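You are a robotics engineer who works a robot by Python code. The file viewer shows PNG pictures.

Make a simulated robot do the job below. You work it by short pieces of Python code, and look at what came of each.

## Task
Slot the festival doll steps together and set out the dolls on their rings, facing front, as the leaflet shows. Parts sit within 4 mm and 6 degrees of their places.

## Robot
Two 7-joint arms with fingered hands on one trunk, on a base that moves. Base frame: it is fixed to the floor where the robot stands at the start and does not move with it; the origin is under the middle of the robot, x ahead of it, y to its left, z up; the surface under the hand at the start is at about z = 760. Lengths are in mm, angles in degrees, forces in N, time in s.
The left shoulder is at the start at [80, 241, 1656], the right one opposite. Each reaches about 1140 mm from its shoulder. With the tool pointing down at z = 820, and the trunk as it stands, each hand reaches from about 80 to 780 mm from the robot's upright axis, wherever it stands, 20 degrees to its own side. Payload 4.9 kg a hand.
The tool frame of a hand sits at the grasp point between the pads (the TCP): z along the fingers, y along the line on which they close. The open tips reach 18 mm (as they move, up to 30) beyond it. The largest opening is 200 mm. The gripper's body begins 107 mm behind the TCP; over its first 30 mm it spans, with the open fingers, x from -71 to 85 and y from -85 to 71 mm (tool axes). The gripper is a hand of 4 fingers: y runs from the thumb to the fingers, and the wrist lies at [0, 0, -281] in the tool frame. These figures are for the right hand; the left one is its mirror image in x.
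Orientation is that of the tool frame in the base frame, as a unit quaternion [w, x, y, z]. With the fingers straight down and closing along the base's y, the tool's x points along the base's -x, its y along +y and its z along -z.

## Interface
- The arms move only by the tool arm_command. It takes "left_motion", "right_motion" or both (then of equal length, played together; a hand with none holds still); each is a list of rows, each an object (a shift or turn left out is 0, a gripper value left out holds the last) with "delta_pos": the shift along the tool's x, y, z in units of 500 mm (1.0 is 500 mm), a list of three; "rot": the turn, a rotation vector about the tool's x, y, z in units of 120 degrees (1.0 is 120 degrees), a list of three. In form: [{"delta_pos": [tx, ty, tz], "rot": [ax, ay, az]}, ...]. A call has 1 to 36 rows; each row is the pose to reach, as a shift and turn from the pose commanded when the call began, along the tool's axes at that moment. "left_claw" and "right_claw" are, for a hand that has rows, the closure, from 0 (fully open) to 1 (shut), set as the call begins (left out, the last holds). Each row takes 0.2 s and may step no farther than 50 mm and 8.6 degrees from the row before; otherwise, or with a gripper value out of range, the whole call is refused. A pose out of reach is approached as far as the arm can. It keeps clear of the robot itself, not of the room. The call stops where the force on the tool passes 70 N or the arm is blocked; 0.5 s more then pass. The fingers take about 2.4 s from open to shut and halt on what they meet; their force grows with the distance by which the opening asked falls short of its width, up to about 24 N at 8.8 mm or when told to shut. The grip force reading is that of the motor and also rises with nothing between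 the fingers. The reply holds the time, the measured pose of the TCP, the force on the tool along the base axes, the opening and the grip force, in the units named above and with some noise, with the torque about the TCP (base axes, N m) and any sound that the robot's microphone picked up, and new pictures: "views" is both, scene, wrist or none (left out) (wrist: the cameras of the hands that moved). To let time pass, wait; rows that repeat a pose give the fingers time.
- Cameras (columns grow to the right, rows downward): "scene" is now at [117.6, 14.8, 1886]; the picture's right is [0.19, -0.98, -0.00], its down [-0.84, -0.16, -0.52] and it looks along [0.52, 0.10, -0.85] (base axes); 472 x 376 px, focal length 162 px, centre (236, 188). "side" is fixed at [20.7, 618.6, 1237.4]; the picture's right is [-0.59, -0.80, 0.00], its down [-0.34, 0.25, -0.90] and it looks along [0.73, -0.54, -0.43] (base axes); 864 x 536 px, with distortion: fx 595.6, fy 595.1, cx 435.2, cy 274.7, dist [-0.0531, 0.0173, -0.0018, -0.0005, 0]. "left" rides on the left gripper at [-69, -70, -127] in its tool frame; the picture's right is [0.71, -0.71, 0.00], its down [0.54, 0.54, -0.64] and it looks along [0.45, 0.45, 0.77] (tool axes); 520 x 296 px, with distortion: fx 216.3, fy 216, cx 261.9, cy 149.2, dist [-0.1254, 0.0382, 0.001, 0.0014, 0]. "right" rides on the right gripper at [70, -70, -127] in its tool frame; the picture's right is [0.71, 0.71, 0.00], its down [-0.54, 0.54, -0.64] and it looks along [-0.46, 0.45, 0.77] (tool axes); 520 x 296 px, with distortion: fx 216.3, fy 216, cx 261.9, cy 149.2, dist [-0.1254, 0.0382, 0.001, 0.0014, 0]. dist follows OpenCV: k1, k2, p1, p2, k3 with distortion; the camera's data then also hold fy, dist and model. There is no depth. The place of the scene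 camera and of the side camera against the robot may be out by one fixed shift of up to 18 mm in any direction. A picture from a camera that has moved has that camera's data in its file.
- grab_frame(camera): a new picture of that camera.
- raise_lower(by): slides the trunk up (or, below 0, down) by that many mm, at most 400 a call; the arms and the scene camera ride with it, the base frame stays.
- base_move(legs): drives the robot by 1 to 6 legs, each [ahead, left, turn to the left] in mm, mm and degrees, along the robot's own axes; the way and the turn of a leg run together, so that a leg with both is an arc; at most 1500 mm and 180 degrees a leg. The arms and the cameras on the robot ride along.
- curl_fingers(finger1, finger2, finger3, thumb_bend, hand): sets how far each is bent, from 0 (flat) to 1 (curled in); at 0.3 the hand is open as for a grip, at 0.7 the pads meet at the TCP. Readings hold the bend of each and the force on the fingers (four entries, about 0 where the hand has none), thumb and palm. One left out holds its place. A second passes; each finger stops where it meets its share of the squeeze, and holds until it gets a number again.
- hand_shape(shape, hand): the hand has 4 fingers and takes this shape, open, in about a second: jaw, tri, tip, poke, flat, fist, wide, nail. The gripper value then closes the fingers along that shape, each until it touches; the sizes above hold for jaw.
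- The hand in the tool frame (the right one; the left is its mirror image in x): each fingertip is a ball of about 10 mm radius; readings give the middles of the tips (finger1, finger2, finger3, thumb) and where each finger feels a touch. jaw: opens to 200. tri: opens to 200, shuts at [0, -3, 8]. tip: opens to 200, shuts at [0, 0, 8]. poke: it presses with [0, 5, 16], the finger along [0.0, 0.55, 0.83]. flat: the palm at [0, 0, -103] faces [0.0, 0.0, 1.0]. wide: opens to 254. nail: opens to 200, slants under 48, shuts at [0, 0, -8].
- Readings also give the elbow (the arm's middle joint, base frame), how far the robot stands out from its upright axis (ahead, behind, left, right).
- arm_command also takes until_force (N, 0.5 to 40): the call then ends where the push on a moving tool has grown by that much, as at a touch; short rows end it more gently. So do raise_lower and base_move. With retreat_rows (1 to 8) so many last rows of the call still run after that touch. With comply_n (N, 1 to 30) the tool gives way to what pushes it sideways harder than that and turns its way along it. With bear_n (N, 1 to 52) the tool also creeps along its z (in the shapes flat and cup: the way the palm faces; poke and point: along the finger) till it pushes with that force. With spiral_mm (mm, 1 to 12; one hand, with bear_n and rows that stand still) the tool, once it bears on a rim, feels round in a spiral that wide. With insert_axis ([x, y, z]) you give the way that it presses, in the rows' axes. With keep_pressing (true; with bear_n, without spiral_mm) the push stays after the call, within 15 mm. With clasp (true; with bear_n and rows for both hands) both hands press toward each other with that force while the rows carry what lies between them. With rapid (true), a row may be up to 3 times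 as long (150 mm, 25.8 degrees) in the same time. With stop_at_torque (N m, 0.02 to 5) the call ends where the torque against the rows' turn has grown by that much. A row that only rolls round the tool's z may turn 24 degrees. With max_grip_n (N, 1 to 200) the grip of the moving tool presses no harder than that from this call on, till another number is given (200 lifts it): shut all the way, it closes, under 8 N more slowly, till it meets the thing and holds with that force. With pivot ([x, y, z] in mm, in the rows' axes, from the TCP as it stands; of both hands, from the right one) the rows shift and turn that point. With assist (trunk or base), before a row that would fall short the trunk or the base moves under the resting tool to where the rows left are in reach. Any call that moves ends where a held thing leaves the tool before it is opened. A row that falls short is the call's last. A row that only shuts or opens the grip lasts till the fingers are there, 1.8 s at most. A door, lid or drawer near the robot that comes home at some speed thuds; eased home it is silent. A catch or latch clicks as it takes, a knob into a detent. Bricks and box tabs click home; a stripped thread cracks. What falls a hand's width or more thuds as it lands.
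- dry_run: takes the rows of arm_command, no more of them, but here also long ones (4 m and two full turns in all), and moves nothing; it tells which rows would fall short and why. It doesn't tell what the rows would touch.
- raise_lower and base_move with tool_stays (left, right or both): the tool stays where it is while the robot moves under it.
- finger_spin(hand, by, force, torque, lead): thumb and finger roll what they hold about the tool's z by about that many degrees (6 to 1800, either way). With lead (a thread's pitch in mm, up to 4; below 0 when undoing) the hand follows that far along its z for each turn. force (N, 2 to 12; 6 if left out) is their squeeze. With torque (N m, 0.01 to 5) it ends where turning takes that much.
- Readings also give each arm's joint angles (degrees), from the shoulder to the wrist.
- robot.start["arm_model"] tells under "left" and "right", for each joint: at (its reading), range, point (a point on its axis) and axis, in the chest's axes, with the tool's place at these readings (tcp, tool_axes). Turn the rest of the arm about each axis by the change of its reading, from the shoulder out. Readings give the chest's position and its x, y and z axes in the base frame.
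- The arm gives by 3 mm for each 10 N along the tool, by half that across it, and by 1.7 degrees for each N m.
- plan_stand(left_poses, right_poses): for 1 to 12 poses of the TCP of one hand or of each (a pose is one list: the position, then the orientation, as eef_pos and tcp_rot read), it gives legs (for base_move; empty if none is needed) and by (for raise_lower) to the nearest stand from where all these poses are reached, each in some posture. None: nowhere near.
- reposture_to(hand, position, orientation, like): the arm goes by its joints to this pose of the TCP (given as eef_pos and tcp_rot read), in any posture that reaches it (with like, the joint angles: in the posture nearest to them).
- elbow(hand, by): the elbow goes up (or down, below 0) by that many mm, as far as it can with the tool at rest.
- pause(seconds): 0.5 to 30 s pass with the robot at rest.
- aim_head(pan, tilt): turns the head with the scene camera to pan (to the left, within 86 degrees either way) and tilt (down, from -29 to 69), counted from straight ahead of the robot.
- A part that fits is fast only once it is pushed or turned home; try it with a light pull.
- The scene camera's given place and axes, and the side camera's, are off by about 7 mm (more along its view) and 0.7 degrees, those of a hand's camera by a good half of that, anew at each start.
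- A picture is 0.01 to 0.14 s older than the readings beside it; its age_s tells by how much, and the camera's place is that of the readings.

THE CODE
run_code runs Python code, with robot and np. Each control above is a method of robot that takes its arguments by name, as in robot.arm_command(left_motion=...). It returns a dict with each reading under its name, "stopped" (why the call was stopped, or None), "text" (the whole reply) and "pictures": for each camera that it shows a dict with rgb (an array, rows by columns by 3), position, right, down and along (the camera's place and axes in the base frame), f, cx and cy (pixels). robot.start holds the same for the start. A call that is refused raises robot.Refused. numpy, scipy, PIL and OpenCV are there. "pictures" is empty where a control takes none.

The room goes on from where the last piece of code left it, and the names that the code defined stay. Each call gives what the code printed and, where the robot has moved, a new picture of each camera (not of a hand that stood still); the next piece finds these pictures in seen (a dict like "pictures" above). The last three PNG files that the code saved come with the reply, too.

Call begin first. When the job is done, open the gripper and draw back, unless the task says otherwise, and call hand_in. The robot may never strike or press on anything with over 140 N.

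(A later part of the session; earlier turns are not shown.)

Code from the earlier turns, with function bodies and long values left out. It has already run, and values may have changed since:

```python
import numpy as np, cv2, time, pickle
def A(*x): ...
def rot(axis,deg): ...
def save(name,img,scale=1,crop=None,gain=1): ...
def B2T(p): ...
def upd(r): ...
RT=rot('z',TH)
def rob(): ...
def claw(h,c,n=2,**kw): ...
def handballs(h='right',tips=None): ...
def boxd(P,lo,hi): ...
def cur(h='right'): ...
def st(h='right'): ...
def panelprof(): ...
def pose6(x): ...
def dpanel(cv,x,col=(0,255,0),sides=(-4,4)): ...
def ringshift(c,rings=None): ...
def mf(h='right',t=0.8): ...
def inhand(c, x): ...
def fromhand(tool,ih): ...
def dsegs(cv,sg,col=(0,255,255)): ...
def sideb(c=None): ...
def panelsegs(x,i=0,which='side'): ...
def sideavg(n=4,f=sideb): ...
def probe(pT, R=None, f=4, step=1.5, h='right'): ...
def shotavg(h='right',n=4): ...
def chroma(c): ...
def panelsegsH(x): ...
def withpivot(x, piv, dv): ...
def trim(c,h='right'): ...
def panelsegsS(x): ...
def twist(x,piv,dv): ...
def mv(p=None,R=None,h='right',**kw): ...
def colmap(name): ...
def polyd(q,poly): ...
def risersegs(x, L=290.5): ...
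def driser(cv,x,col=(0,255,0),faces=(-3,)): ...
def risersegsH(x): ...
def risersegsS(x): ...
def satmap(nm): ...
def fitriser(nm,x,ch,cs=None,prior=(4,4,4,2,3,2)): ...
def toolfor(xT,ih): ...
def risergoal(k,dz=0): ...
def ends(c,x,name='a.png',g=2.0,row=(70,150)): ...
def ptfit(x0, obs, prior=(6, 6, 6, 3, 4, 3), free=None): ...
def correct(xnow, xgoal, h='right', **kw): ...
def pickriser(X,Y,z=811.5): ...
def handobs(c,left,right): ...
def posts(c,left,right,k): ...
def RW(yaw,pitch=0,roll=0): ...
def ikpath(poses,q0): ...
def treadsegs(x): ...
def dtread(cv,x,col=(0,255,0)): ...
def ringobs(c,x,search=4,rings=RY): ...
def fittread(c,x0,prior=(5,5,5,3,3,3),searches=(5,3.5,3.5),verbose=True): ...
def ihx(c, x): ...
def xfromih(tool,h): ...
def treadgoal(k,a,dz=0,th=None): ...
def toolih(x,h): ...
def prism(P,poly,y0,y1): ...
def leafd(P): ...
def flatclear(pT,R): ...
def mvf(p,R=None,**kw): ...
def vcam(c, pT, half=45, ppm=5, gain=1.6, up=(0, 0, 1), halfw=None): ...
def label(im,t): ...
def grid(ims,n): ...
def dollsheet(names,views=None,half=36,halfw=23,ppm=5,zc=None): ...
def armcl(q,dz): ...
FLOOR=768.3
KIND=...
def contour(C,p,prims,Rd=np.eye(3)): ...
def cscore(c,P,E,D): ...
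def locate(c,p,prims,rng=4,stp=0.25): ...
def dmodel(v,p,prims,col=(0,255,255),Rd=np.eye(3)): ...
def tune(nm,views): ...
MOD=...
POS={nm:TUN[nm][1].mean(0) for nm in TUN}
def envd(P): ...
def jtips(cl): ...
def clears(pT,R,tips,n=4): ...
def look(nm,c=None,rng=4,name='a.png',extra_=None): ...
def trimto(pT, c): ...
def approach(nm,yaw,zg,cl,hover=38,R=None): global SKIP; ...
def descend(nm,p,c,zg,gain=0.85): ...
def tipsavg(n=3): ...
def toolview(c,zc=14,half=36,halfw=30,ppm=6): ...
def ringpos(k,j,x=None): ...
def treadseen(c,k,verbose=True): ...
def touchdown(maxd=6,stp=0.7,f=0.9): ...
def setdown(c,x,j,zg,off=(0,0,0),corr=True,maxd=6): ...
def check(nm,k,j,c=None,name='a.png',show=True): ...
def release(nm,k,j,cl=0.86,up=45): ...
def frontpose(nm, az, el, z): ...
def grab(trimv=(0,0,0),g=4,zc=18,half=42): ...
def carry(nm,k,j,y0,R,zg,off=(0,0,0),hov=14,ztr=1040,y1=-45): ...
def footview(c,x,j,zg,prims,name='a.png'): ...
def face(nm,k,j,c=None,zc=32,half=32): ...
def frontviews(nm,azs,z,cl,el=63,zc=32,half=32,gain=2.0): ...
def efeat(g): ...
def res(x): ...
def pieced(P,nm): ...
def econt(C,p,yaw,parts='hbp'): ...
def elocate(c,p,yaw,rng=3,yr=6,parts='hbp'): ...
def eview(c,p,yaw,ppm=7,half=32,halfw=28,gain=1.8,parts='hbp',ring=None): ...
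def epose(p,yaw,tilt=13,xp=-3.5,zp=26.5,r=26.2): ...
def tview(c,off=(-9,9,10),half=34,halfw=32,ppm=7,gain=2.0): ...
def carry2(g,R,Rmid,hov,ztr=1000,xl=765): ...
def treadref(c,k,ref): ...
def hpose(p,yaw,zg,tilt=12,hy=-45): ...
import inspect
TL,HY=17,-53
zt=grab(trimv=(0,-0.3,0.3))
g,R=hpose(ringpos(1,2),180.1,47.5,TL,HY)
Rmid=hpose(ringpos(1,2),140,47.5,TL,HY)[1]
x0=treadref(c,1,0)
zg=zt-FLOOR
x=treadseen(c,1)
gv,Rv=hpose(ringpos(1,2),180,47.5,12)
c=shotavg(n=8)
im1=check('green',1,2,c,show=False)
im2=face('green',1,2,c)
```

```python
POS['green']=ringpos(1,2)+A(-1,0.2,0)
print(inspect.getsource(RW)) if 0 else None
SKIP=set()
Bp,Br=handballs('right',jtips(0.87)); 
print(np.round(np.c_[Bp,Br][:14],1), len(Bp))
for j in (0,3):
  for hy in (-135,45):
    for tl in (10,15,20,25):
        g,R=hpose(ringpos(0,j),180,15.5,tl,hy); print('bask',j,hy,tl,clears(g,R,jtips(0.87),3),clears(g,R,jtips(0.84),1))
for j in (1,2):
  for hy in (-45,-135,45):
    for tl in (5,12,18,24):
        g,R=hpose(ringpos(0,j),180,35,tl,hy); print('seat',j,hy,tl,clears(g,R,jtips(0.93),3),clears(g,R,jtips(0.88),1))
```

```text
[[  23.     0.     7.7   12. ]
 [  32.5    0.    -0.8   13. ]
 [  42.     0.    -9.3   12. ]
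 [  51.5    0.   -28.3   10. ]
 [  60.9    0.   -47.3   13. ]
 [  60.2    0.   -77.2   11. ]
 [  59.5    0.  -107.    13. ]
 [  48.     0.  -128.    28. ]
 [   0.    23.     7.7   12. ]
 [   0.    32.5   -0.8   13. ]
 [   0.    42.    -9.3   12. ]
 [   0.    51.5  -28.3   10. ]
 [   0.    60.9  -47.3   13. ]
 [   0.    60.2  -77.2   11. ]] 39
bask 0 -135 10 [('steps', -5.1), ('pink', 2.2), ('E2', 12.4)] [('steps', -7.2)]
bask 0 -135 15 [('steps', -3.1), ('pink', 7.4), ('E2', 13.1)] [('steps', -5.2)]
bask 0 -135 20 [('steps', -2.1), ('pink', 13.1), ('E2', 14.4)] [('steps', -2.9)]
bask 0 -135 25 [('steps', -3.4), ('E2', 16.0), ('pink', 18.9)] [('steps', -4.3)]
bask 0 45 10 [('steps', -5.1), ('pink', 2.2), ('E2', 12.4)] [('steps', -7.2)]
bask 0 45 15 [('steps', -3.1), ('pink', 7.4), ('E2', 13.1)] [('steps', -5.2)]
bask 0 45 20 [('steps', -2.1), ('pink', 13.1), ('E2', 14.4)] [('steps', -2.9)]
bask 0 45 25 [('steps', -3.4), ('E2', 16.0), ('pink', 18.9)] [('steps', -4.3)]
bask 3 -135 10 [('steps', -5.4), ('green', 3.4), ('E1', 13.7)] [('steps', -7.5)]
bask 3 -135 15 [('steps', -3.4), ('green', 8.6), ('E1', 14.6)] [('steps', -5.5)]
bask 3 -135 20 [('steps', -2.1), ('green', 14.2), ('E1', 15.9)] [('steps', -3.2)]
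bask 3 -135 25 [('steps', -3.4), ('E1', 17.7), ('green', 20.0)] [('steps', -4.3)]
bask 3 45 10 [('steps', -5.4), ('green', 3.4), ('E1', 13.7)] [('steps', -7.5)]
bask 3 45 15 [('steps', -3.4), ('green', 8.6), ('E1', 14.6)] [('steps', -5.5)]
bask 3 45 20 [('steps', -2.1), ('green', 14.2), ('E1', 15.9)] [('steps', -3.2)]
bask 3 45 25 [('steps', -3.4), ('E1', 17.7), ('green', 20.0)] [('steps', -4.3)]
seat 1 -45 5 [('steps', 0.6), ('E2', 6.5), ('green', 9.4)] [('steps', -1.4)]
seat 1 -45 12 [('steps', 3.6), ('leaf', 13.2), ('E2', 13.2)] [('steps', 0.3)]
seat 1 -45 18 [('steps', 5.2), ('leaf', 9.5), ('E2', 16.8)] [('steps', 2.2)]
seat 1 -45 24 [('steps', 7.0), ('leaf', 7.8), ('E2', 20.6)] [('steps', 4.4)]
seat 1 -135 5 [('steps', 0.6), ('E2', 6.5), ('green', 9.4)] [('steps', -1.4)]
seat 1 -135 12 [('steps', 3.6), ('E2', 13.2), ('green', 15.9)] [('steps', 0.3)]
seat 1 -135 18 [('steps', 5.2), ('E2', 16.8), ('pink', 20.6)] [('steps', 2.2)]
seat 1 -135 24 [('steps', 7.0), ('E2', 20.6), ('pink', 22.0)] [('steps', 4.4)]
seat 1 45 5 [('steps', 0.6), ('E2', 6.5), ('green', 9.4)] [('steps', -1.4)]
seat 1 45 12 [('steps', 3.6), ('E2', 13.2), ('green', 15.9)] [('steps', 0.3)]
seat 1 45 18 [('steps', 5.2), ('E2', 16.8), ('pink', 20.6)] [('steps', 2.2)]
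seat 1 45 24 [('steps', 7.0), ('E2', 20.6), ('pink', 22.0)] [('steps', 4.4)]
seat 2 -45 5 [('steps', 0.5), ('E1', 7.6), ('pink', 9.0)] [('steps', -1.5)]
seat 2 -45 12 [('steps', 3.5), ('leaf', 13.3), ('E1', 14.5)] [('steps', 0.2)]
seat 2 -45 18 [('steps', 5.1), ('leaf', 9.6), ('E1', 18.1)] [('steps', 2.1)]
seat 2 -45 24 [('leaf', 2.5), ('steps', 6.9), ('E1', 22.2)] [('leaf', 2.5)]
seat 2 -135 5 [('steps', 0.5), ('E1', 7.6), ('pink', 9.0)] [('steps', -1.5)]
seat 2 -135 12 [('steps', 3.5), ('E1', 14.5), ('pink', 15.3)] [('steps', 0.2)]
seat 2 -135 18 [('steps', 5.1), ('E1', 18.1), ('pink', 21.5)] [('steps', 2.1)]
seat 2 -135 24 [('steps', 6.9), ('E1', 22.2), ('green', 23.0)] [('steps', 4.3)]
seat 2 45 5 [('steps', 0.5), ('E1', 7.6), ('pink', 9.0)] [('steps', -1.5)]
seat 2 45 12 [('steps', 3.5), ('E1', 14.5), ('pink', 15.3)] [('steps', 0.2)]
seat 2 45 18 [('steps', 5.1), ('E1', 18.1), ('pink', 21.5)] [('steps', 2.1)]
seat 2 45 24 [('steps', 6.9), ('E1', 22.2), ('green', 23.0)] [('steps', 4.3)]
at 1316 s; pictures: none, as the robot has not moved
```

```python
_envd2=envd
def envd(P):
    d=_envd2(P)
    d['rim']=np.minimum.reduce([boxd(P,[656,-911,760],[857,-905,773.6]),boxd(P,[656,-649,760],[857,-643,773.6]),boxd(P,[656,-911,760],[662,-643,773.6]),boxd(P,[851,-911,760],[857,-643,773.6])])
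    if 'rwall' in d: d['rwall']=d['rwall']+9
    return d
def bpose(p,yaw,tilt=5,xp=0,zp=16,r=33.0,hy=-45):
    Q=rot('z',yaw-180); R=Q@RT.T@RW(hy,-tilt); P=A(p)+Q@A(-xp,0,zp)
    off={-45:A(-r/2,r/2,7.7),-135:A(-r/2,-r/2,7.7),45:A(r/2,r/2,7.7)}[hy]
    if (Q.T@R@off)[0]<0: off=off*A(-1,-1,1)
    return P-R@off,RT@R
for hy in (-45,-135,45):
    g,R=bpose(A(0,0,0),180,hy=hy); print(hy,g)
for nm in ('ob','wb'):
    SKIP={nm}
    for az in range(0,360,15):
        g,R=bpose(POS[nm],az); print(nm,az,clears(g,R,jtips(0.71),3))
SKIP=set()
for j in (0,3):
    for tl in (0,3,5,8):
        g,R=bpose(ringpos(0,j),180,tl); print(j,tl,clears(g,R,jtips(0.765),3),clears(g,R,jtips(0.725),3))
```

```text
-45 [-23.92   0.    21.64]
-135 [-23.92  -0.    21.64]
45 [-23.92  -0.    21.64]
ob 0 [('rwall', -5.2), ('rim', -4.2), ('wb', 2.4)]
ob 15 [('rwall', -9.7), ('wb', -5.2), ('rim', -4.9)]
ob 30 [('blue', -13.0), ('wb', -13.0), ('rwall', -10.4)]
ob 45 [('blue', -13.0), ('wb', -12.6), ('rwall', -7.1)]
ob 60 [('rim', -0.9), ('rwall', -0.0), ('blue', 1.4)]
ob 75 [('rim', 0.4), ('blue', 0.9), ('table', 3.9)]
ob 90 [('blue', -13.0), ('white', -9.8), ('table', 3.9)]
ob 105 [('white', -13.0), ('blue', -13.0), ('rim', 0.4)]
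ob 120 [('white', -10.6), ('rim', -0.9), ('rwall', -0.0)]
ob 135 [('rwall', -7.1), ('rim', -0.9), ('white', 3.8)]
ob 150 [('rwall', -10.4), ('white', -8.9), ('rim', -0.5)]
ob 165 [('white', -13.0), ('rwall', -9.7), ('rim', -4.9)]
ob 180 [('white', -10.9), ('rwall', -5.2), ('rim', -4.2)]
ob 195 [('rwall', -24.3), ('rim', -0.6), ('table', 3.9)]
ob 210 [('rwall', -38.6), ('rim', -0.9), ('table', 3.9)]
ob 225 [('rwall', -60.9), ('rim', -5.7), ('table', 3.9)]
ob 240 [('rwall', -83.8), ('rim', -2.4), ('table', 3.9)]
ob 255 [('rwall', -98.1), ('table', 3.9), ('white', 4.4)]
ob 270 [('rwall', -103.0), ('table', 3.9), ('wb', 8.6)]
ob 285 [('rwall', -98.1), ('table', 3.9), ('rim', 5.7)]
ob 300 [('rwall', -83.8), ('rim', -2.4), ('table', 3.9)]
ob 315 [('rwall', -60.9), ('wb', -6.4), ('rim', -5.7)]
ob 330 [('rwall', -38.6), ('wb', -13.0), ('rim', -0.9)]
ob 345 [('rwall', -24.3), ('wb', -12.6), ('rim', -0.6)]
wb 0 [('rim', -1.0), ('rwall', -0.5), ('wall', 0.8)]
wb 15 [('rim', -5.7), ('rwall', -5.0), ('table', 3.9)]
wb 30 [('rwall', -5.7), ('rim', -3.6), ('table', 3.9)]
wb 45 [('rwall', -2.4), ('rim', -0.9), ('table', 3.9)]
wb 60 [('rim', -2.2), ('table', 3.9), ('rwall', 4.7)]
wb 75 [('blue', -6.4), ('rim', -5.7), ('table', 3.9)]
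wb 90 [('blue', -13.3), ('rim', -1.7), ('table', 3.9)]
wb 105 [('blue', -8.2), ('rim', 1.6), ('table', 3.9)]
wb 120 [('rim', -0.2), ('table', 3.9), ('rwall', 4.7)]
wb 135 [('ob', -6.4), ('blue', -5.2), ('rwall', -2.4)]
wb 150 [('blue', -13.0), ('ob', -13.0), ('rwall', -5.7)]
wb 165 [('ob', -12.6), ('blue', -9.2), ('rwall', -5.0)]
wb 180 [('rim', -5.7), ('rwall', -0.5), ('ob', 2.4)]
wb 195 [('rwall', -19.6), ('ob', -5.2), ('rim', -0.9)]
wb 210 [('rwall', -33.9), ('ob', -13.0), ('rim', -0.9)]
wb 225 [('rwall', -56.2), ('ob', -12.6), ('rim', -3.9)]
wb 240 [('rwall', -79.0), ('rim', -5.2), ('ob', 2.1)]
wb 255 [('rwall', -93.4), ('rim', 1.6), ('table', 3.9)]
wb 270 [('rwall', -98.3), ('rim', 1.7), ('table', 3.9)]
wb 285 [('rwall', -93.4), ('rim', 3.0), ('table', 3.9)]
wb 300 [('rwall', -79.0), ('rim', -1.9), ('table', 3.9)]
wb 315 [('rwall', -56.2), ('rim', 0.2), ('table', 3.9)]
wb 330 [('rwall', -33.9), ('rim', -0.9), ('table', 3.9)]
wb 345 [('rwall', -19.6), ('rim', -0.9), ('table', 3.9)]
0 0 [('steps', 4.0), ('pink', 6.6), ('leaf', 19.6)] [('steps', 2.7), ('pink', 3.8), ('leaf', 19.6)]
0 3 [('steps', 4.0), ('pink', 9.6), ('leaf', 16.5)] [('steps', 4.2), ('pink', 6.8), ('leaf', 16.5)]
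0 5 [('steps', 4.0), ('pink', 11.6), ('leaf', 14.8)] [('steps', 4.3), ('pink', 8.8), ('leaf', 14.8)]
0 8 [('steps', 4.0), ('leaf', 12.6), ('pink', 14.6)] [('steps', 4.4), ('pink', 11.9), ('leaf', 12.6)]
3 0 [('steps', 4.0), ('green', 7.6), ('leaf', 15.9)] [('steps', 2.5), ('green', 4.8), ('leaf', 15.9)]
3 3 [('steps', 4.0), ('green', 10.5), ('leaf', 12.4)] [('steps', 4.2), ('green', 7.7), ('leaf', 12.4)]
3 5 [('steps', 4.0), ('leaf', 10.4), ('green', 12.5)] [('steps', 4.3), ('green', 9.7), ('leaf', 10.4)]
3 8 [('steps', 4.0), ('leaf', 7.9), ('green', 15.6)] [('steps', 4.4), ('leaf', 7.9), ('green', 12.8)]
at 1316 s; pictures: none, as the robot has not moved
```

```python
SKIP=set()
mv(A(775,-480,1005),step=10,marg=3)
mv(A(770,-690,1000),step=25)
g,R=bpose(POS['ob'],75,5)
mv(A(760,-780,960),R,step=20,astep=6)
claw('right',0.71,4,quiet=True)
mv(g+A(0,5,65),step=15,marg=5); st()
c=shotavg(n=10)
ims=[]
for nm in ('ob','wb','blue','white'):
    p,sc=locate(c,POS[nm],MOD[KIND[nm]],4); print(nm,p,'%.2f'%sc,p-POS[nm])
    v=vcam(c,p+A(0,0,16),30,6,halfw=26,gain=2.0); im0=label(v['im'].copy(),'%s az %.0f el %.0f'%(nm,v['az'],v['el'])); dmodel(v,p,MOD[KIND[nm]]); ims.append(np.vstack([im0,v['im']]))
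save('a.png',np.hstack(ims)); print(MOD['bask'],MOD['seat'])
```

```text
right t=1326.6 T=[ 753.05 -859.89  854.3 ] F_T=[-0.31  0.05 -0.1 ] w=58.1 gf=0.0 J=[88.3, 72.1, -95.4, 54.8, 72.7, -75.5, 47.9] elbT=[ 377.12 -703.61 1246.6 ] stop=None
   cmd [ 751.5  -860.04  854.94] tips [[38.8, -0.1, 8.5], [-0.1, 39.0, 8.0], [-39.3, -0.5, 7.8], [0.4, -38.5, 8.2]] ff [0.1, 0.0, 0.0, 0.1, 0.0, 0.1] tq [-0.04 -0.01 -0.01] {'right_touch': [[8.9, -0.4, 7.2], [-0.4, 10.5, 7.9], [-8.1, 0.6, 8.0], [0.1, -7.4, 7.9]]}
ob [ 744.06 -886.14  768.3 ] 1.50 [-1.25  2.    0.  ]
wb [ 815.81 -879.68  768.3 ] 0.88 [0.5  3.75 0.  ]
blue [ 773.89 -815.39  768.3 ] 1.67 [-1.  2.  0.]
white [ 694.48 -840.39  768.3 ] 1.04 [-1.5  0.   0. ]
[('n', -0.5, 14.0, 80), ('c', 17.5, 14.6)] [('n', 4.0, 15.2, 90), ('s', 34.7, 8.5)]
at 1327 s; pictures: scene, right, side, a.png
```

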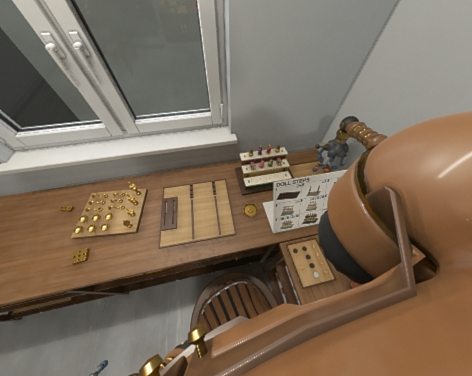

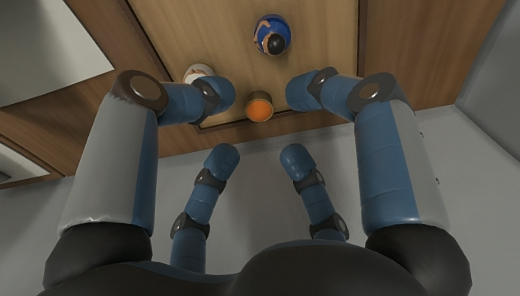

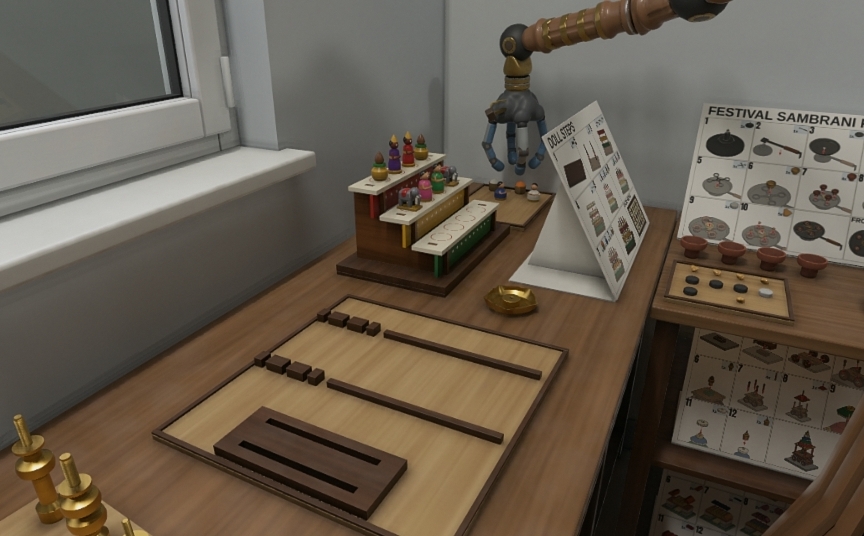

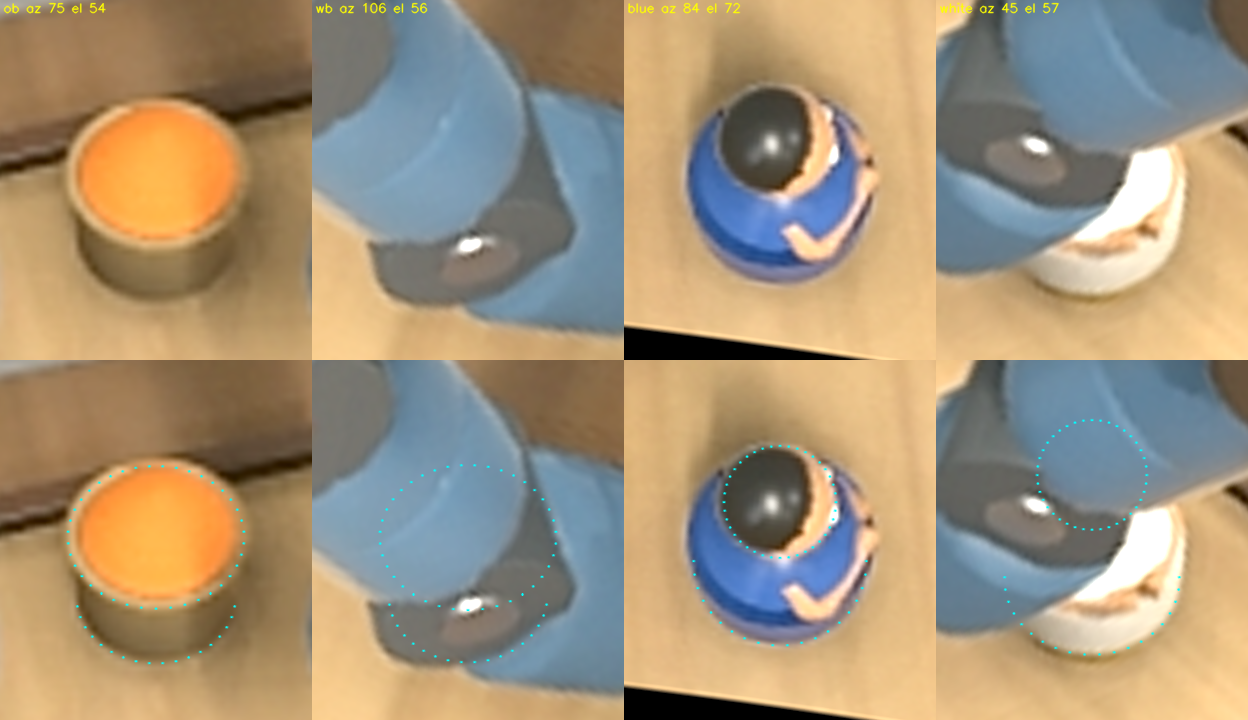

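```python
POS['ob']=A(744.3,-886.8,FLOOR); POS['blue']=A(774.1,-816.1,FLOOR)
v=vcam(c,A(744.06,-886.14,FLOOR+16),30,6,halfw=26)
C=B2T(c['position'])
for u,vv,z in [(5,172,FLOOR),(305,97,FLOOR),(5,150,773.6),(5,125,773.6),(305,55,773.6)]:
    P=v['bk'](u,vv); d=P-C; print(u,vv,C+d*(z-C[2])/d[2])
SKIP={'ob'}
for az in (62,66,70,74,78):
    for cl in (0.71,0.725):
        g,R=bpose(POS['ob'],az,5,zp=15.5); print(az,cl,clears(g,R,jtips(cl),5))
```

```text
5 172 [ 766.89 -906.1   768.3 ]
305 97 [ 708.73 -908.27  768.3 ]
5 150 [ 766.24 -906.96  773.6 ]
5 125 [ 765.08 -912.52  773.6 ]
305 55 [ 707.27 -913.94  773.6 ]
62 0.71 [('rim', -1.3), ('rwall', 2.5), ('table', 3.4), ('blue', 3.9), ('wb', 6.1)]
62 0.725 [('rim', -1.1), ('table', 3.5), ('blue', 3.6), ('rwall', 3.8), ('wb', 6.3)]
66 0.71 [('rim', -1.0), ('table', 3.4), ('rwall', 5.1), ('blue', 8.5), ('wb', 10.7)]
66 0.725 [('rim', -0.6), ('table', 3.5), ('rwall', 6.3), ('blue', 8.2), ('wb', 10.8)]
70 0.71 [('rim', -0.4), ('table', 3.4), ('blue', 6.5), ('rwall', 7.9), ('white', 12.0)]
70 0.725 [('rim', 0.2), ('table', 3.5), ('blue', 6.2), ('rwall', 9.1), ('white', 12.0)]
74 0.71 [('rim', 0.4), ('blue', 1.9), ('table', 3.4), ('white', 7.5), ('rwall', 10.9)]
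74 0.725 [('rim', 1.1), ('blue', 1.7), ('table', 3.5), ('white', 7.5), ('rwall', 12.0)]
78 0.71 [('blue', -2.8), ('rim', 1.5), ('white', 3.0), ('table', 3.4), ('rwall', 14.1)]
78 0.725 [('blue', -2.8), ('rim', 2.2), ('white', 3.1), ('table', 3.5), ('rwall', 15.1)]
at 1327 s; pictures: none, as the robot has not moved
```

```python
AZ=69; g,R=bpose(POS['ob'],AZ,5,xp=-1.0,zp=15.0)
mv(g+A(0,0,42),R,step=8,marg=3)
c=shotavg(n=6); p,sc=locate(c,POS['ob'],MOD['bask'],3); print(p,sc)
POS['ob']=p; g,R=bpose(p,AZ,5,xp=-1.0,zp=15.0)
err=B2T(c['tool'][0])-cur(); t=g-A(err[0],err[1],0)*0.85+A(0,0,1.0)
mv(t+A(0,0,40),marg=2)
hit=probe(t,f=2.5,step=2)
c=shotavg(n=6); p,sc=locate(c,POS['ob'],MOD['bask'],3); print(p,sc)
g,R=bpose(p,AZ,5,xp=-1.0,zp=15.0); print('tool-g',B2T(c['tool'][0])-g); st()
v=vcam(c,p+A(0,0,14),32,8,halfw=42,gain=2.0); dmodel(v,p,MOD['bask']); save('a.png',v['im'])
```

```text
[ 745.05 -887.3   768.3 ] 1.5263537
probe HIT [ 752.54 -866.18  789.7 ] F [-0.82 -0.47  0.6 ] tq [-0.04  0.02  0.  ] []
[ 743.8 -887.8  768.3] 1.4086847
tool-g [ 1.02 -0.36  0.75]
right t=1334.8 T=[ 752.49 -866.27  789.8 ] F_T=[ 0.52 -0.51  0.3 ] w=58.3 gf=0.0 J=[82.9, 67.3, -93.4, 42.4, 71.3, -71.2, 47.6] elbT=[ 407.28 -671.17 1216.  ] stop=None
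   cmd [ 752.37 -864.9   789.7 ] tips [[38.8, -0.1, 8.5], [-0.1, 39.0, 8.0], [-39.3, -0.5, 7.8], [0.4, -39.3, 8.2]] ff [0.2, 0.1, 0.0, 0.0, 0.0, 0.0] tq [-0.01 -0.03 -0.01] {'right_touch': [[8.9, -0.4, 7.2], [-0.4, 10.5, 7.9], [-8.1, 0.6, 8.0], [0.1, -7.4, 7.9]]}
at 1335 s; pictures: scene, right, side, a.png
```

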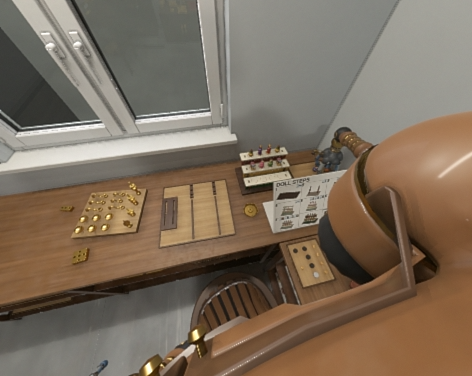

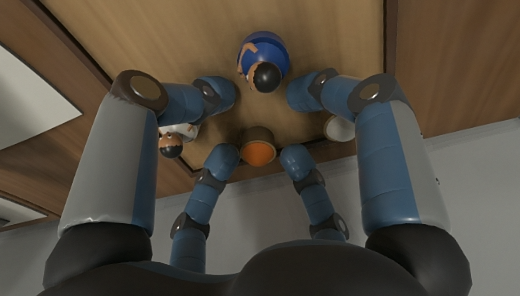

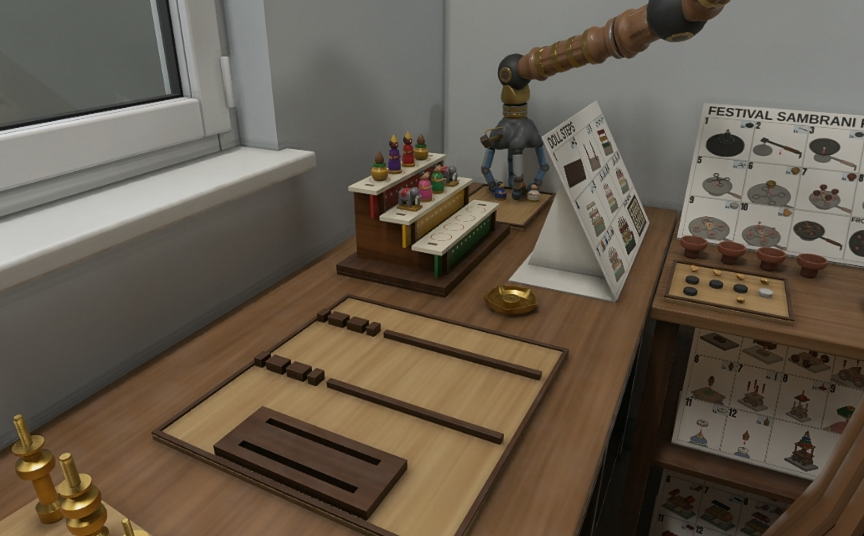

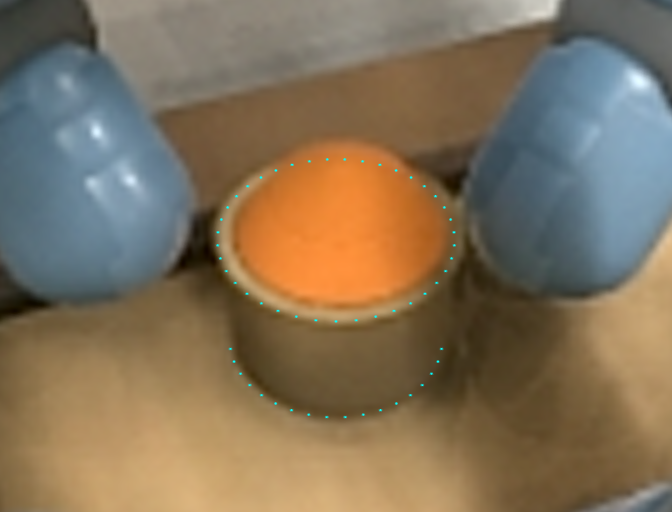

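```python
mv(cur()+A(-1.15,0.45,0),check=False)
claw('right',0.755,5,max_grip_n=5,quiet=True); c0=shotavg(); st()
claw('right',0.80,6,max_grip_n=5,quiet=True); c1=shotavg(); st()
tB=B2T(c1['tool'][0])
probe(cur()+A(0,0,10),f=3,step=2)
c2=shotavg(); st()
save('a.png',np.hstack([tview(x,(-12,12,10),36,32,6) for x in(c0,c1,c2)]))
```

```text
right t=1337.5 T=[ 753.02 -866.55  791.  ] F_T=[-0.38  0.77  0.  ] w=48.6 gf=0.0 J=[83.2, 67.3, -93.4, 42.9, 71.2, -71.3, 47.8] elbT=[ 406.54 -675.53 1215.6 ] stop=None
   cmd [ 751.22 -864.45  789.7 ] tips [[34.0, -0.3, 7.8], [-1.2, 32.9, 7.7], [-35.2, 0.1, 8.4], [0.1, -33.5, 7.5]] ff [0.0, 0.1, 0.0, 0.0, 0.0, 0.1] tq [ 0.02 -0.02 -0.02] {'right_touch': [None, None, None, [5.5, -40.2, 19.3]]}
right t=1340.2 T=[ 753.02 -866.55  791.  ] F_T=[ 0.04 -0.36  0.3 ] w=40.9 gf=0.0 J=[83.2, 67.3, -93.4, 42.9, 71.2, -71.3, 47.8] elbT=[ 406.54 -675.53 1215.6 ] stop=None
   cmd [ 751.22 -864.45  789.7 ] tips [[28.8, 0.4, 7.9], [-0.3, 30.5, 8.2], [-30.3, -0.4, 8.6], [-0.1, -30.1, 8.4]] ff [0.1, 0.0, 0.1, 0.0, 0.0, 0.0] tq [-0.02  0.01  0.  ] {'right_touch': [None, None, None, [5.5, -40.2, 19.3]]}
probe free [ 752.55 -865.51  800.1 ] F [-0.05 -0.09  0.3 ] tq [-0.01 -0.03 -0.01] []
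right t=1342.1 T=[ 752.55 -865.51  800.  ] F_T=[-0.45  0.01  0.3 ] w=40.9 gf=0.0 J=[84.0, 67.7, -93.3, 44.7, 70.9, -72.2, 48.6] elbT=[ 401.57 -677.65 1217.1 ] stop=None
   cmd [ 751.22 -864.45  799.7 ] tips [[28.8, 0.4, 7.9], [-0.3, 30.5, 8.2], [-30.3, -0.4, 8.6], [-0.1, -30.1, 8.4]] ff [0.0, 0.1, 0.0, 0.0, 0.0, 0.0] tq [0.04 0.01 0.01] {'right_touch': [None, None, None, [5.5, -40.2, 19.3]]}
at 1342 s; pictures: scene, right, side, a.png
```

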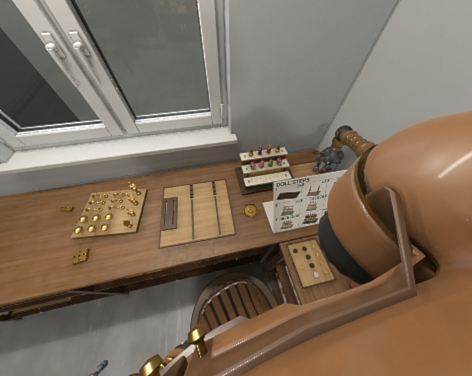

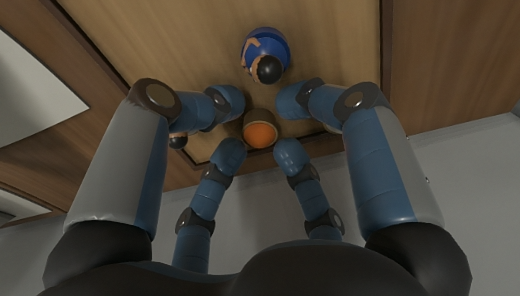

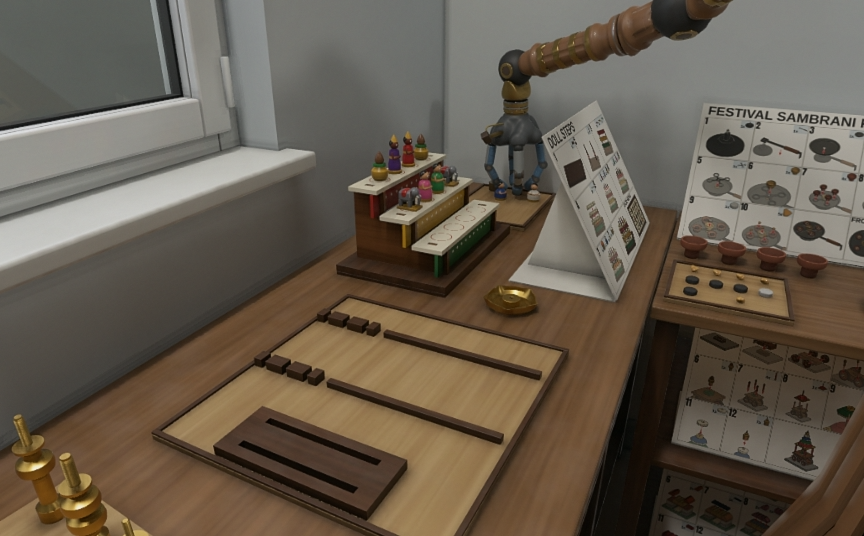

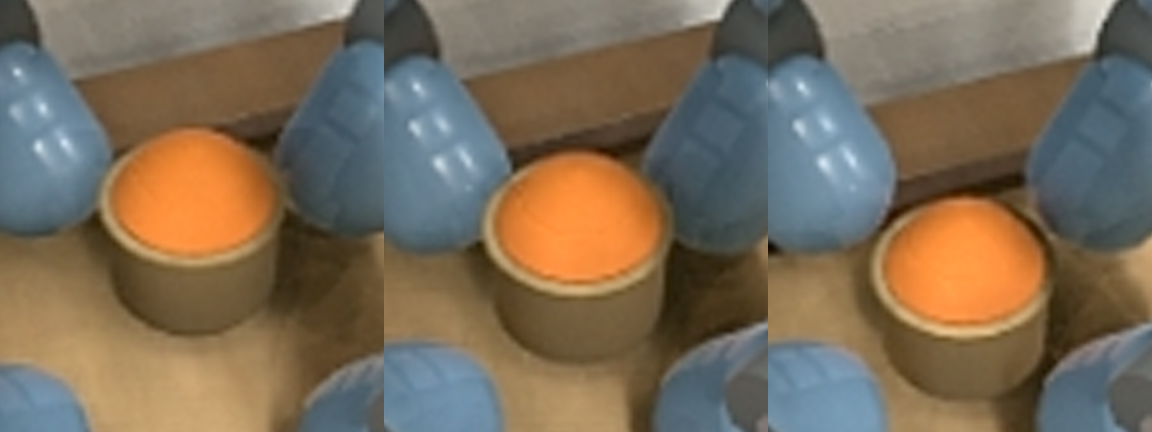

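```python
Q=rot('z',AZ)
for cc,r in ((c,39),(c0,34.2),(c1,30.2),(c2,30.2)):
    p,sc=locate(cc,POS['ob']+Q@A(3,0,0),MOD['bask'],7)
    tp,tR=B2T(cc['tool'][0]),RT.T@cc['tool'][1]
    f2=(tp+tR@A(0,r,7.9)-p)@Q; f3=(tp+tR@A(-r,0,7.9)-p)@Q; f1=(tp+tR@A(r,0,7.9)-p)@Q;f4=(tp+tR@A(0,-r,7.9)-p)@Q
    print(p,'%.2f'%sc,'f2',f2,np.hypot(*f2[:2]).round(1),'f3',f3,np.hypot(*f3[:2]).round(1),'f1',f1,'th',f4)
```

```text
[ 743.88 -887.75  768.3 ] 1.41 f2 [ -5.09 -28.8   15.85] 29.2 f3 [-5.48 26.35 15.93] 26.9 f1 [ 49.86 -28.4   11.1 ] th [49.47 26.75 11.18]
[ 746.63 -883.    768.3 ] 1.42 f2 [ -6.68 -24.38  17.06] 25.3 f3 [-7.02 23.99 17.12] 25.0 f1 [ 41.51 -24.03  12.92] th [41.17 24.33 12.97]
[ 748.63 -877.5   768.3 ] 1.43 f2 [ -9.73 -21.58  16.82] 23.7 f3 [-10.03  21.13  16.88] 23.4 f1 [ 32.82 -21.28  13.16] th [32.52 21.43 13.21]
[ 749.38 -877.5   768.3 ] 1.27 f2 [ -8.46 -20.39  25.25] 22.1 f3 [-8.81 22.31 25.21] 24.0 f1 [ 34.09 -20.05  21.63] th [33.74 22.66 21.6 ]
at 1342 s; pictures: none, as the robot has not moved
```

```python
POS['ob']=A(748.9,-877.5,FLOOR)
mv(cur()+A(0,0,45),step=6,check=False)
r=robot.pause(seconds=0.5); print([k for k in r.keys() if k.startswith('right')]); print({k:r[k] for k in r if 'bend' in k or 'curl' in k})
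print(r['text'][:1500])
```

```text
['right_eef_pos', 'right_tcp_rot', 'right_force', 'right_mean force', 'right_ft_torque', 'right_gripper_width', 'right_finger_force', 'right_shape', 'right_bend', 'right_finger forces', 'right_fingertips', 'right_joint angles', 'right_elbow']
{'left_bend': [0.3, 0.3, 0.3, 0.3], 'right_bend': [0.62, 0.62, 0.62, 0.62]}
time_s: 1344.4
left_eef_pos: [-246.5, 370.6, 634.1]
left_tcp_rot: [-0.001, 0.89, -0.455, 0.0]
left_force: [-0.1, 0.1, 0.1]
left_mean force: [-0.08, -0.32, 0.01]
left_ft_torque: [0.0, 0.02, -0.04]
left_gripper_width: 200.0
left_finger_force: 0.1
left_shape: jaw
left_bend: [0.3, 0.3, 0.3, 0.3]
left_finger forces: [0.1, 0.0, 0.1, 0.0, 0.1, 0.1]
left_fingertips: [[-110.3, -0.3, 7.7], [0.0, 109.6, 8.7], [110.2, -0.7, 7.6], [-0.5, -110.6, 8.6]]
left_joint angles: [75.5, -17.8, 9.9, 108.1, 3.3, -90.6, 85.1]
left_elbow: [21.7, 60.0, 952.5]
right_eef_pos: [1071.2, -410.4, 845.7]
right_tcp_rot: [0.041, 0.896, 0.442, -0.014]
right_force: [-0.2, 0.2, 0.3]
right_mean force: [-0.22, -0.19, 0.07]
right_ft_torque: [0.0, 0.01, 0.0]
right_gripper_width: 40.9
right_finger_force: 0.0
right_shape: jaw
right_bend: [0.62, 0.62, 0.62, 0.62]
right_finger forces: [0.1, 0.0, 0.0, 0.0, 0.0, 0.0]
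right_fingertips: [[28.8, 0.4, 7.9], [-0.3, 30.5, 8.2], [-30.3, -0.4, 8.6], [-0.1, -30.1, 8.4]]
right_joint angles: [86.9, 70.1, -92.1, 51.3, 70.3, -76.5, 51.2]
right_elbow: [668.2, -434.6, 1234.5]
trunk travel left (down, up): [-408.0, 432.0]
robot x, y, heading: [92.8, -82.9, 45.7]
stands out: [533.0, 300.0, 678.0, 1012.0]
chest position: [99.6, -79.3, 1388.3]
chest axes: [[0.6959, 0.7181, -0.0015], [-0.7181, 0.6959, 0.0023], [0.0027, -0.0005, 1.0]]
head pan, tilt: [-30.1, 54.9]
at 1344 s; pictures: scene, right, side
```

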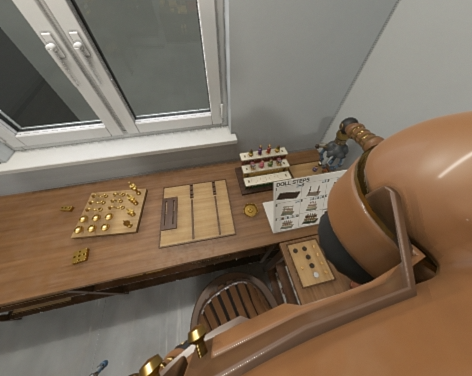

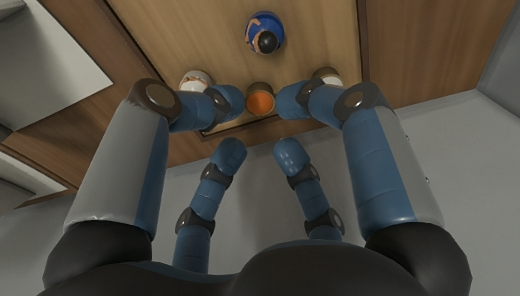

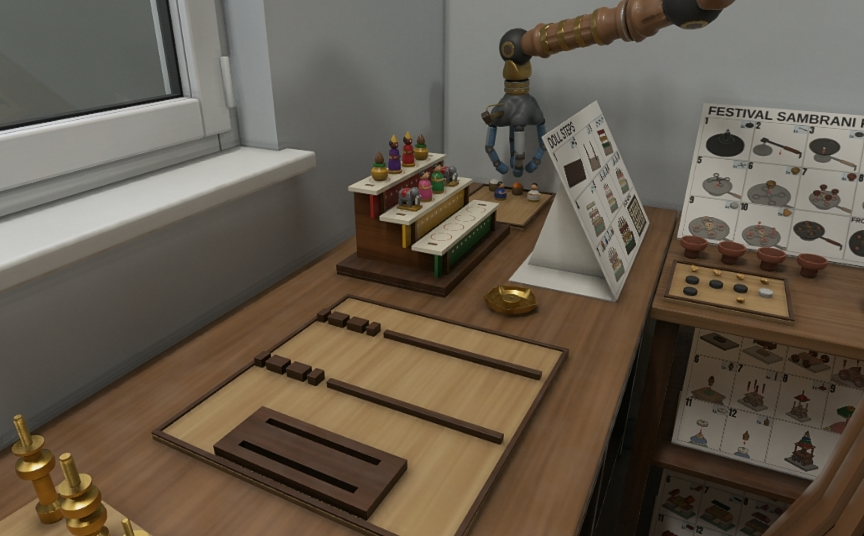

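```python
def curl(fr=None,re=None,quiet=False):
    kw={}
    if fr is not None: kw.update(finger1=0.3+0.4*(110-fr)/100,thumb_bend=0.3+0.4*(110-fr)/100)
    if re is not None: kw.update(finger2=0.3+0.4*(110-re)/100,finger3=0.3+0.4*(110-re)/100)
    r=upd(robot.curl_fingers(hand='right',**kw))
    if not quiet: print('curl',fr,re,'tips',r['right_fingertips'],'ff',r['right_finger forces'],'bend',r['right_bend'],'gf',r['right_finger_force'],r['stopped'],r.get('right_touch'))
    return r
curl(20); curl(12); 
c1=shotavg()
mv(cur()+A(0,0,3),check=False); st()
curl(30,31)
save('a.png',tview(c1,(-6,6,10),40,40,6))
def atips(fr,re): return [[fr,0,7.7],[0,re,7.7],[-re,0,7.7],[0,-fr,7.7]]
def cpose(p,yaw,tilt,xc=-13.0,zr=17.0,re=30.5):
    # hand centre xc ahead (negative = front) of the piece, rear tips at height zr
    Q=rot('z',yaw-180); R=Q@RT.T@RW(-45,-tilt); P=A(p)+Q@A(xc+re/2**.5,0,zr)
    return P-R@A(-re/2,re/2,7.7),RT@R
SKIP={'ob'}
for tl in (5,8,11):
  for xc,re,fr in ((-11.5,30,14),(-13,30.6,12.5),(-14,31.1,11.4)):
    g,R=cpose(ringpos(0,3),180,tl,xc,17,re); print(tl,xc,clears(g,R,atips(fr,re),3),clears(g+A(-1.5,0,0),R,atips(24,re+3),3), 'front z',(g+RT.T@R@A(fr,0,7.7))[2]-833.3)
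```

```text
curl 20 None tips [[23.5, 0.1, 8.3], [-0.3, 30.5, 8.2], [-30.3, -0.4, 8.6], [-0.3, -22.3, 8.0]] ff [0.0, 0.0, 0.0, 0.1, 0.0, 0.0] bend [0.64, 0.62, 0.62, 0.64] gf 0.0 None None
curl 12 None tips [[18.3, -0.8, 7.2], [-0.3, 30.5, 8.2], [-30.3, -0.4, 8.6], [-0.2, -13.1, 7.3]] ff [0.0, 0.0, 0.1, 0.0, 0.0, 0.0] bend [0.67, 0.62, 0.62, 0.68] gf 0.0 None None
right t=1348.4 T=[ 752.48 -865.02  848.  ] F_T=[0.05 0.09 0.3 ] w=3.0 gf=0.1 J=[87.2, 70.3, -92.0, 51.8, 70.3, -76.8, 51.4] elbT=[ 384.49 -695.29 1236.2 ] stop=None
   cmd [ 751.22 -864.45  847.7 ] tips [[14.0, 0.0, 9.0], [-0.3, 30.5, 8.2], [-30.3, -0.4, 8.6], [0.1, -12.0, 7.7]] ff [0.0, 0.0, 0.0, 0.0, 0.0, 0.0] tq [-0.02  0.    0.01] {'right_touch': [None, None, None, [5.5, -40.2, 19.3]]}
curl 30 31 tips [[20.1, 0.0, 9.4], [-0.4, 31.9, 8.1], [-31.6, -0.3, 8.0], [-0.1, -17.5, 7.6]] ff [0.1, 0.0, 0.0, 0.0, 0.1, 0.0] bend [0.66, 0.61, 0.61, 0.66] gf 0.0 None None
5 -11.5 [('steps', -0.8), ('green', 3.6), ('leaf', 20.1)] [('steps', -1.4), ('green', 2.8), ('leaf', 18.8)] front z 14.288349664486418
5 -13 [('steps', 0.3), ('green', 4.6), ('leaf', 18.8)] [('steps', -0.3), ('green', 3.8), ('leaf', 17.5)] front z 14.343815239530954
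5 -14 [('steps', 1.0), ('green', 5.2), ('leaf', 18.0)] [('steps', 0.3), ('green', 4.4), ('leaf', 16.7)] front z 14.380792289560759
8 -11.5 [('steps', 0.2), ('green', 6.5), ('leaf', 17.5)] [('steps', -0.4), ('green', 5.8), ('leaf', 16.2)] front z 12.669949288304565
8 -13 [('steps', 0.8), ('green', 7.5), ('leaf', 16.2)] [('steps', -0.2), ('green', 6.8), ('leaf', 14.9)] front z 12.758518507407416
8 -14 [('steps', 0.8), ('green', 8.1), ('leaf', 15.4)] [('steps', -0.1), ('green', 7.4), ('leaf', 14.1)] front z 12.817564653476097
11 -11.5 [('steps', -0.9), ('green', 9.5), ('leaf', 15.4)] [('steps', -2.3), ('green', 8.9), ('leaf', 14.1)] front z 11.063417280145586
11 -13 [('steps', -0.8), ('green', 10.6), ('leaf', 14.2)] [('steps', -2.3), ('green', 9.9), ('leaf', 12.9)] front z 11.184847381233453
11 -14 [('steps', -0.7), ('green', 11.2), ('leaf', 13.3)] [('steps', -2.1), ('green', 10.5), ('leaf', 12.0)] front z 11.265800781958774
at 1350 s; pictures: scene, right, side, a.png
```

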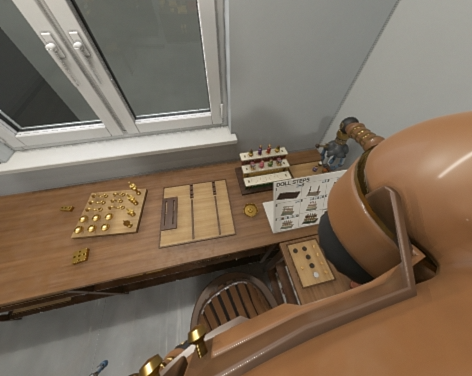

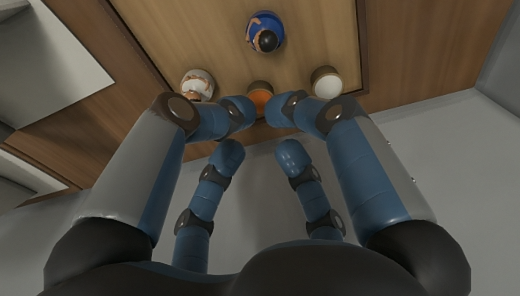

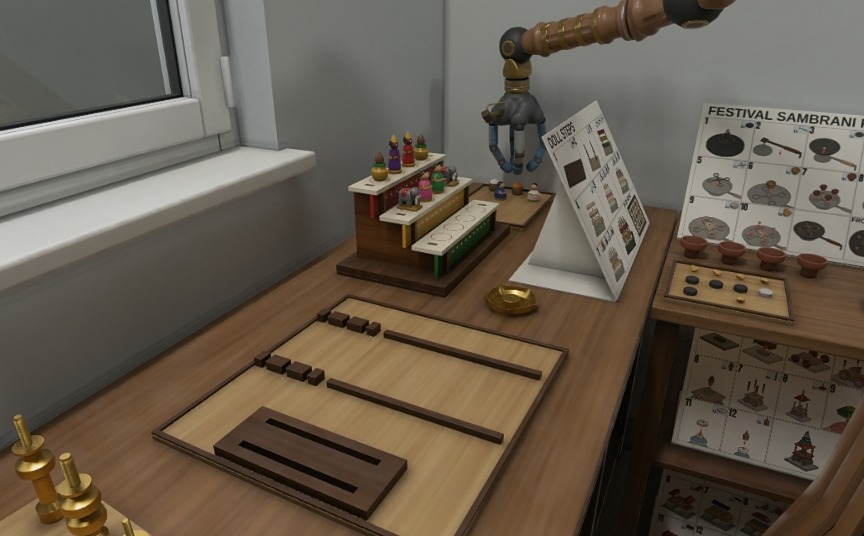

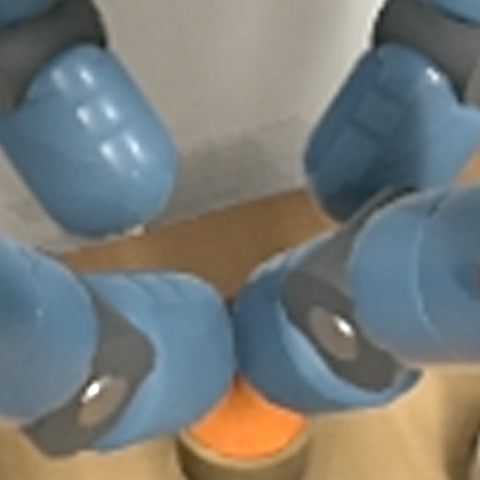

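```python
def curlto(fr=None,re=None,n=5,tol=1.3):
    r=curl(fr,re,True)
    for i in range(n):
        t=A(r['right_fingertips']); rr=np.hypot(t[:,0],t[:,1])
        ok=(fr is None or max(abs(rr[[0,3]]-fr))<tol) and (re is None or max(abs(rr[[1,2]]-re))<tol)
        if ok: break
        r=upd(robot.pause(seconds=0.8))
    print('tips',r['right_fingertips'],'ff',r['right_finger forces']); return r
curlto(15,38.5)
AZ=69
def hcpose(p,yaw,tilt,xc,zr=16.5,re=32):
    return cpose(p,yaw,tilt,xc,zr,re)
g,R=hcpose(POS['ob'],AZ,6,-25.0); print(clears(g,R,atips(15,38.5),5))
mv(g+A(0,0,40),R,step=8,marg=2)
c=shotavg(n=6); p,sc=locate(c,POS['ob'],MOD['bask'],3); print(p,sc)
pb,sc=locate(c,POS['blue'],MOD['seat'],3); print('blue',pb,sc)
v=vcam(c,p+A(0,0,14),40,7,halfw=42,gain=2.0); dmodel(v,p,MOD['bask']); save('a.png',v['im'])
```

```text
tips [[15.0, -0.7, 9.5], [-0.4, 38.0, 7.5], [-38.0, -0.3, 7.8], [-0.5, -15.7, 8.5]] ff [0.1, 0.1, 0.0, 0.1, 0.0, 0.0]
[('blue', -0.4), ('table', 5.3), ('rim', 7.6), ('white', 9.9), ('wb', 12.5)]
[ 748.15 -876.5   768.3 ] 0.8816076
blue [ 774.35 -816.6   768.3 ] 1.6178826
at 1353 s; pictures: scene, right, side, a.png
```

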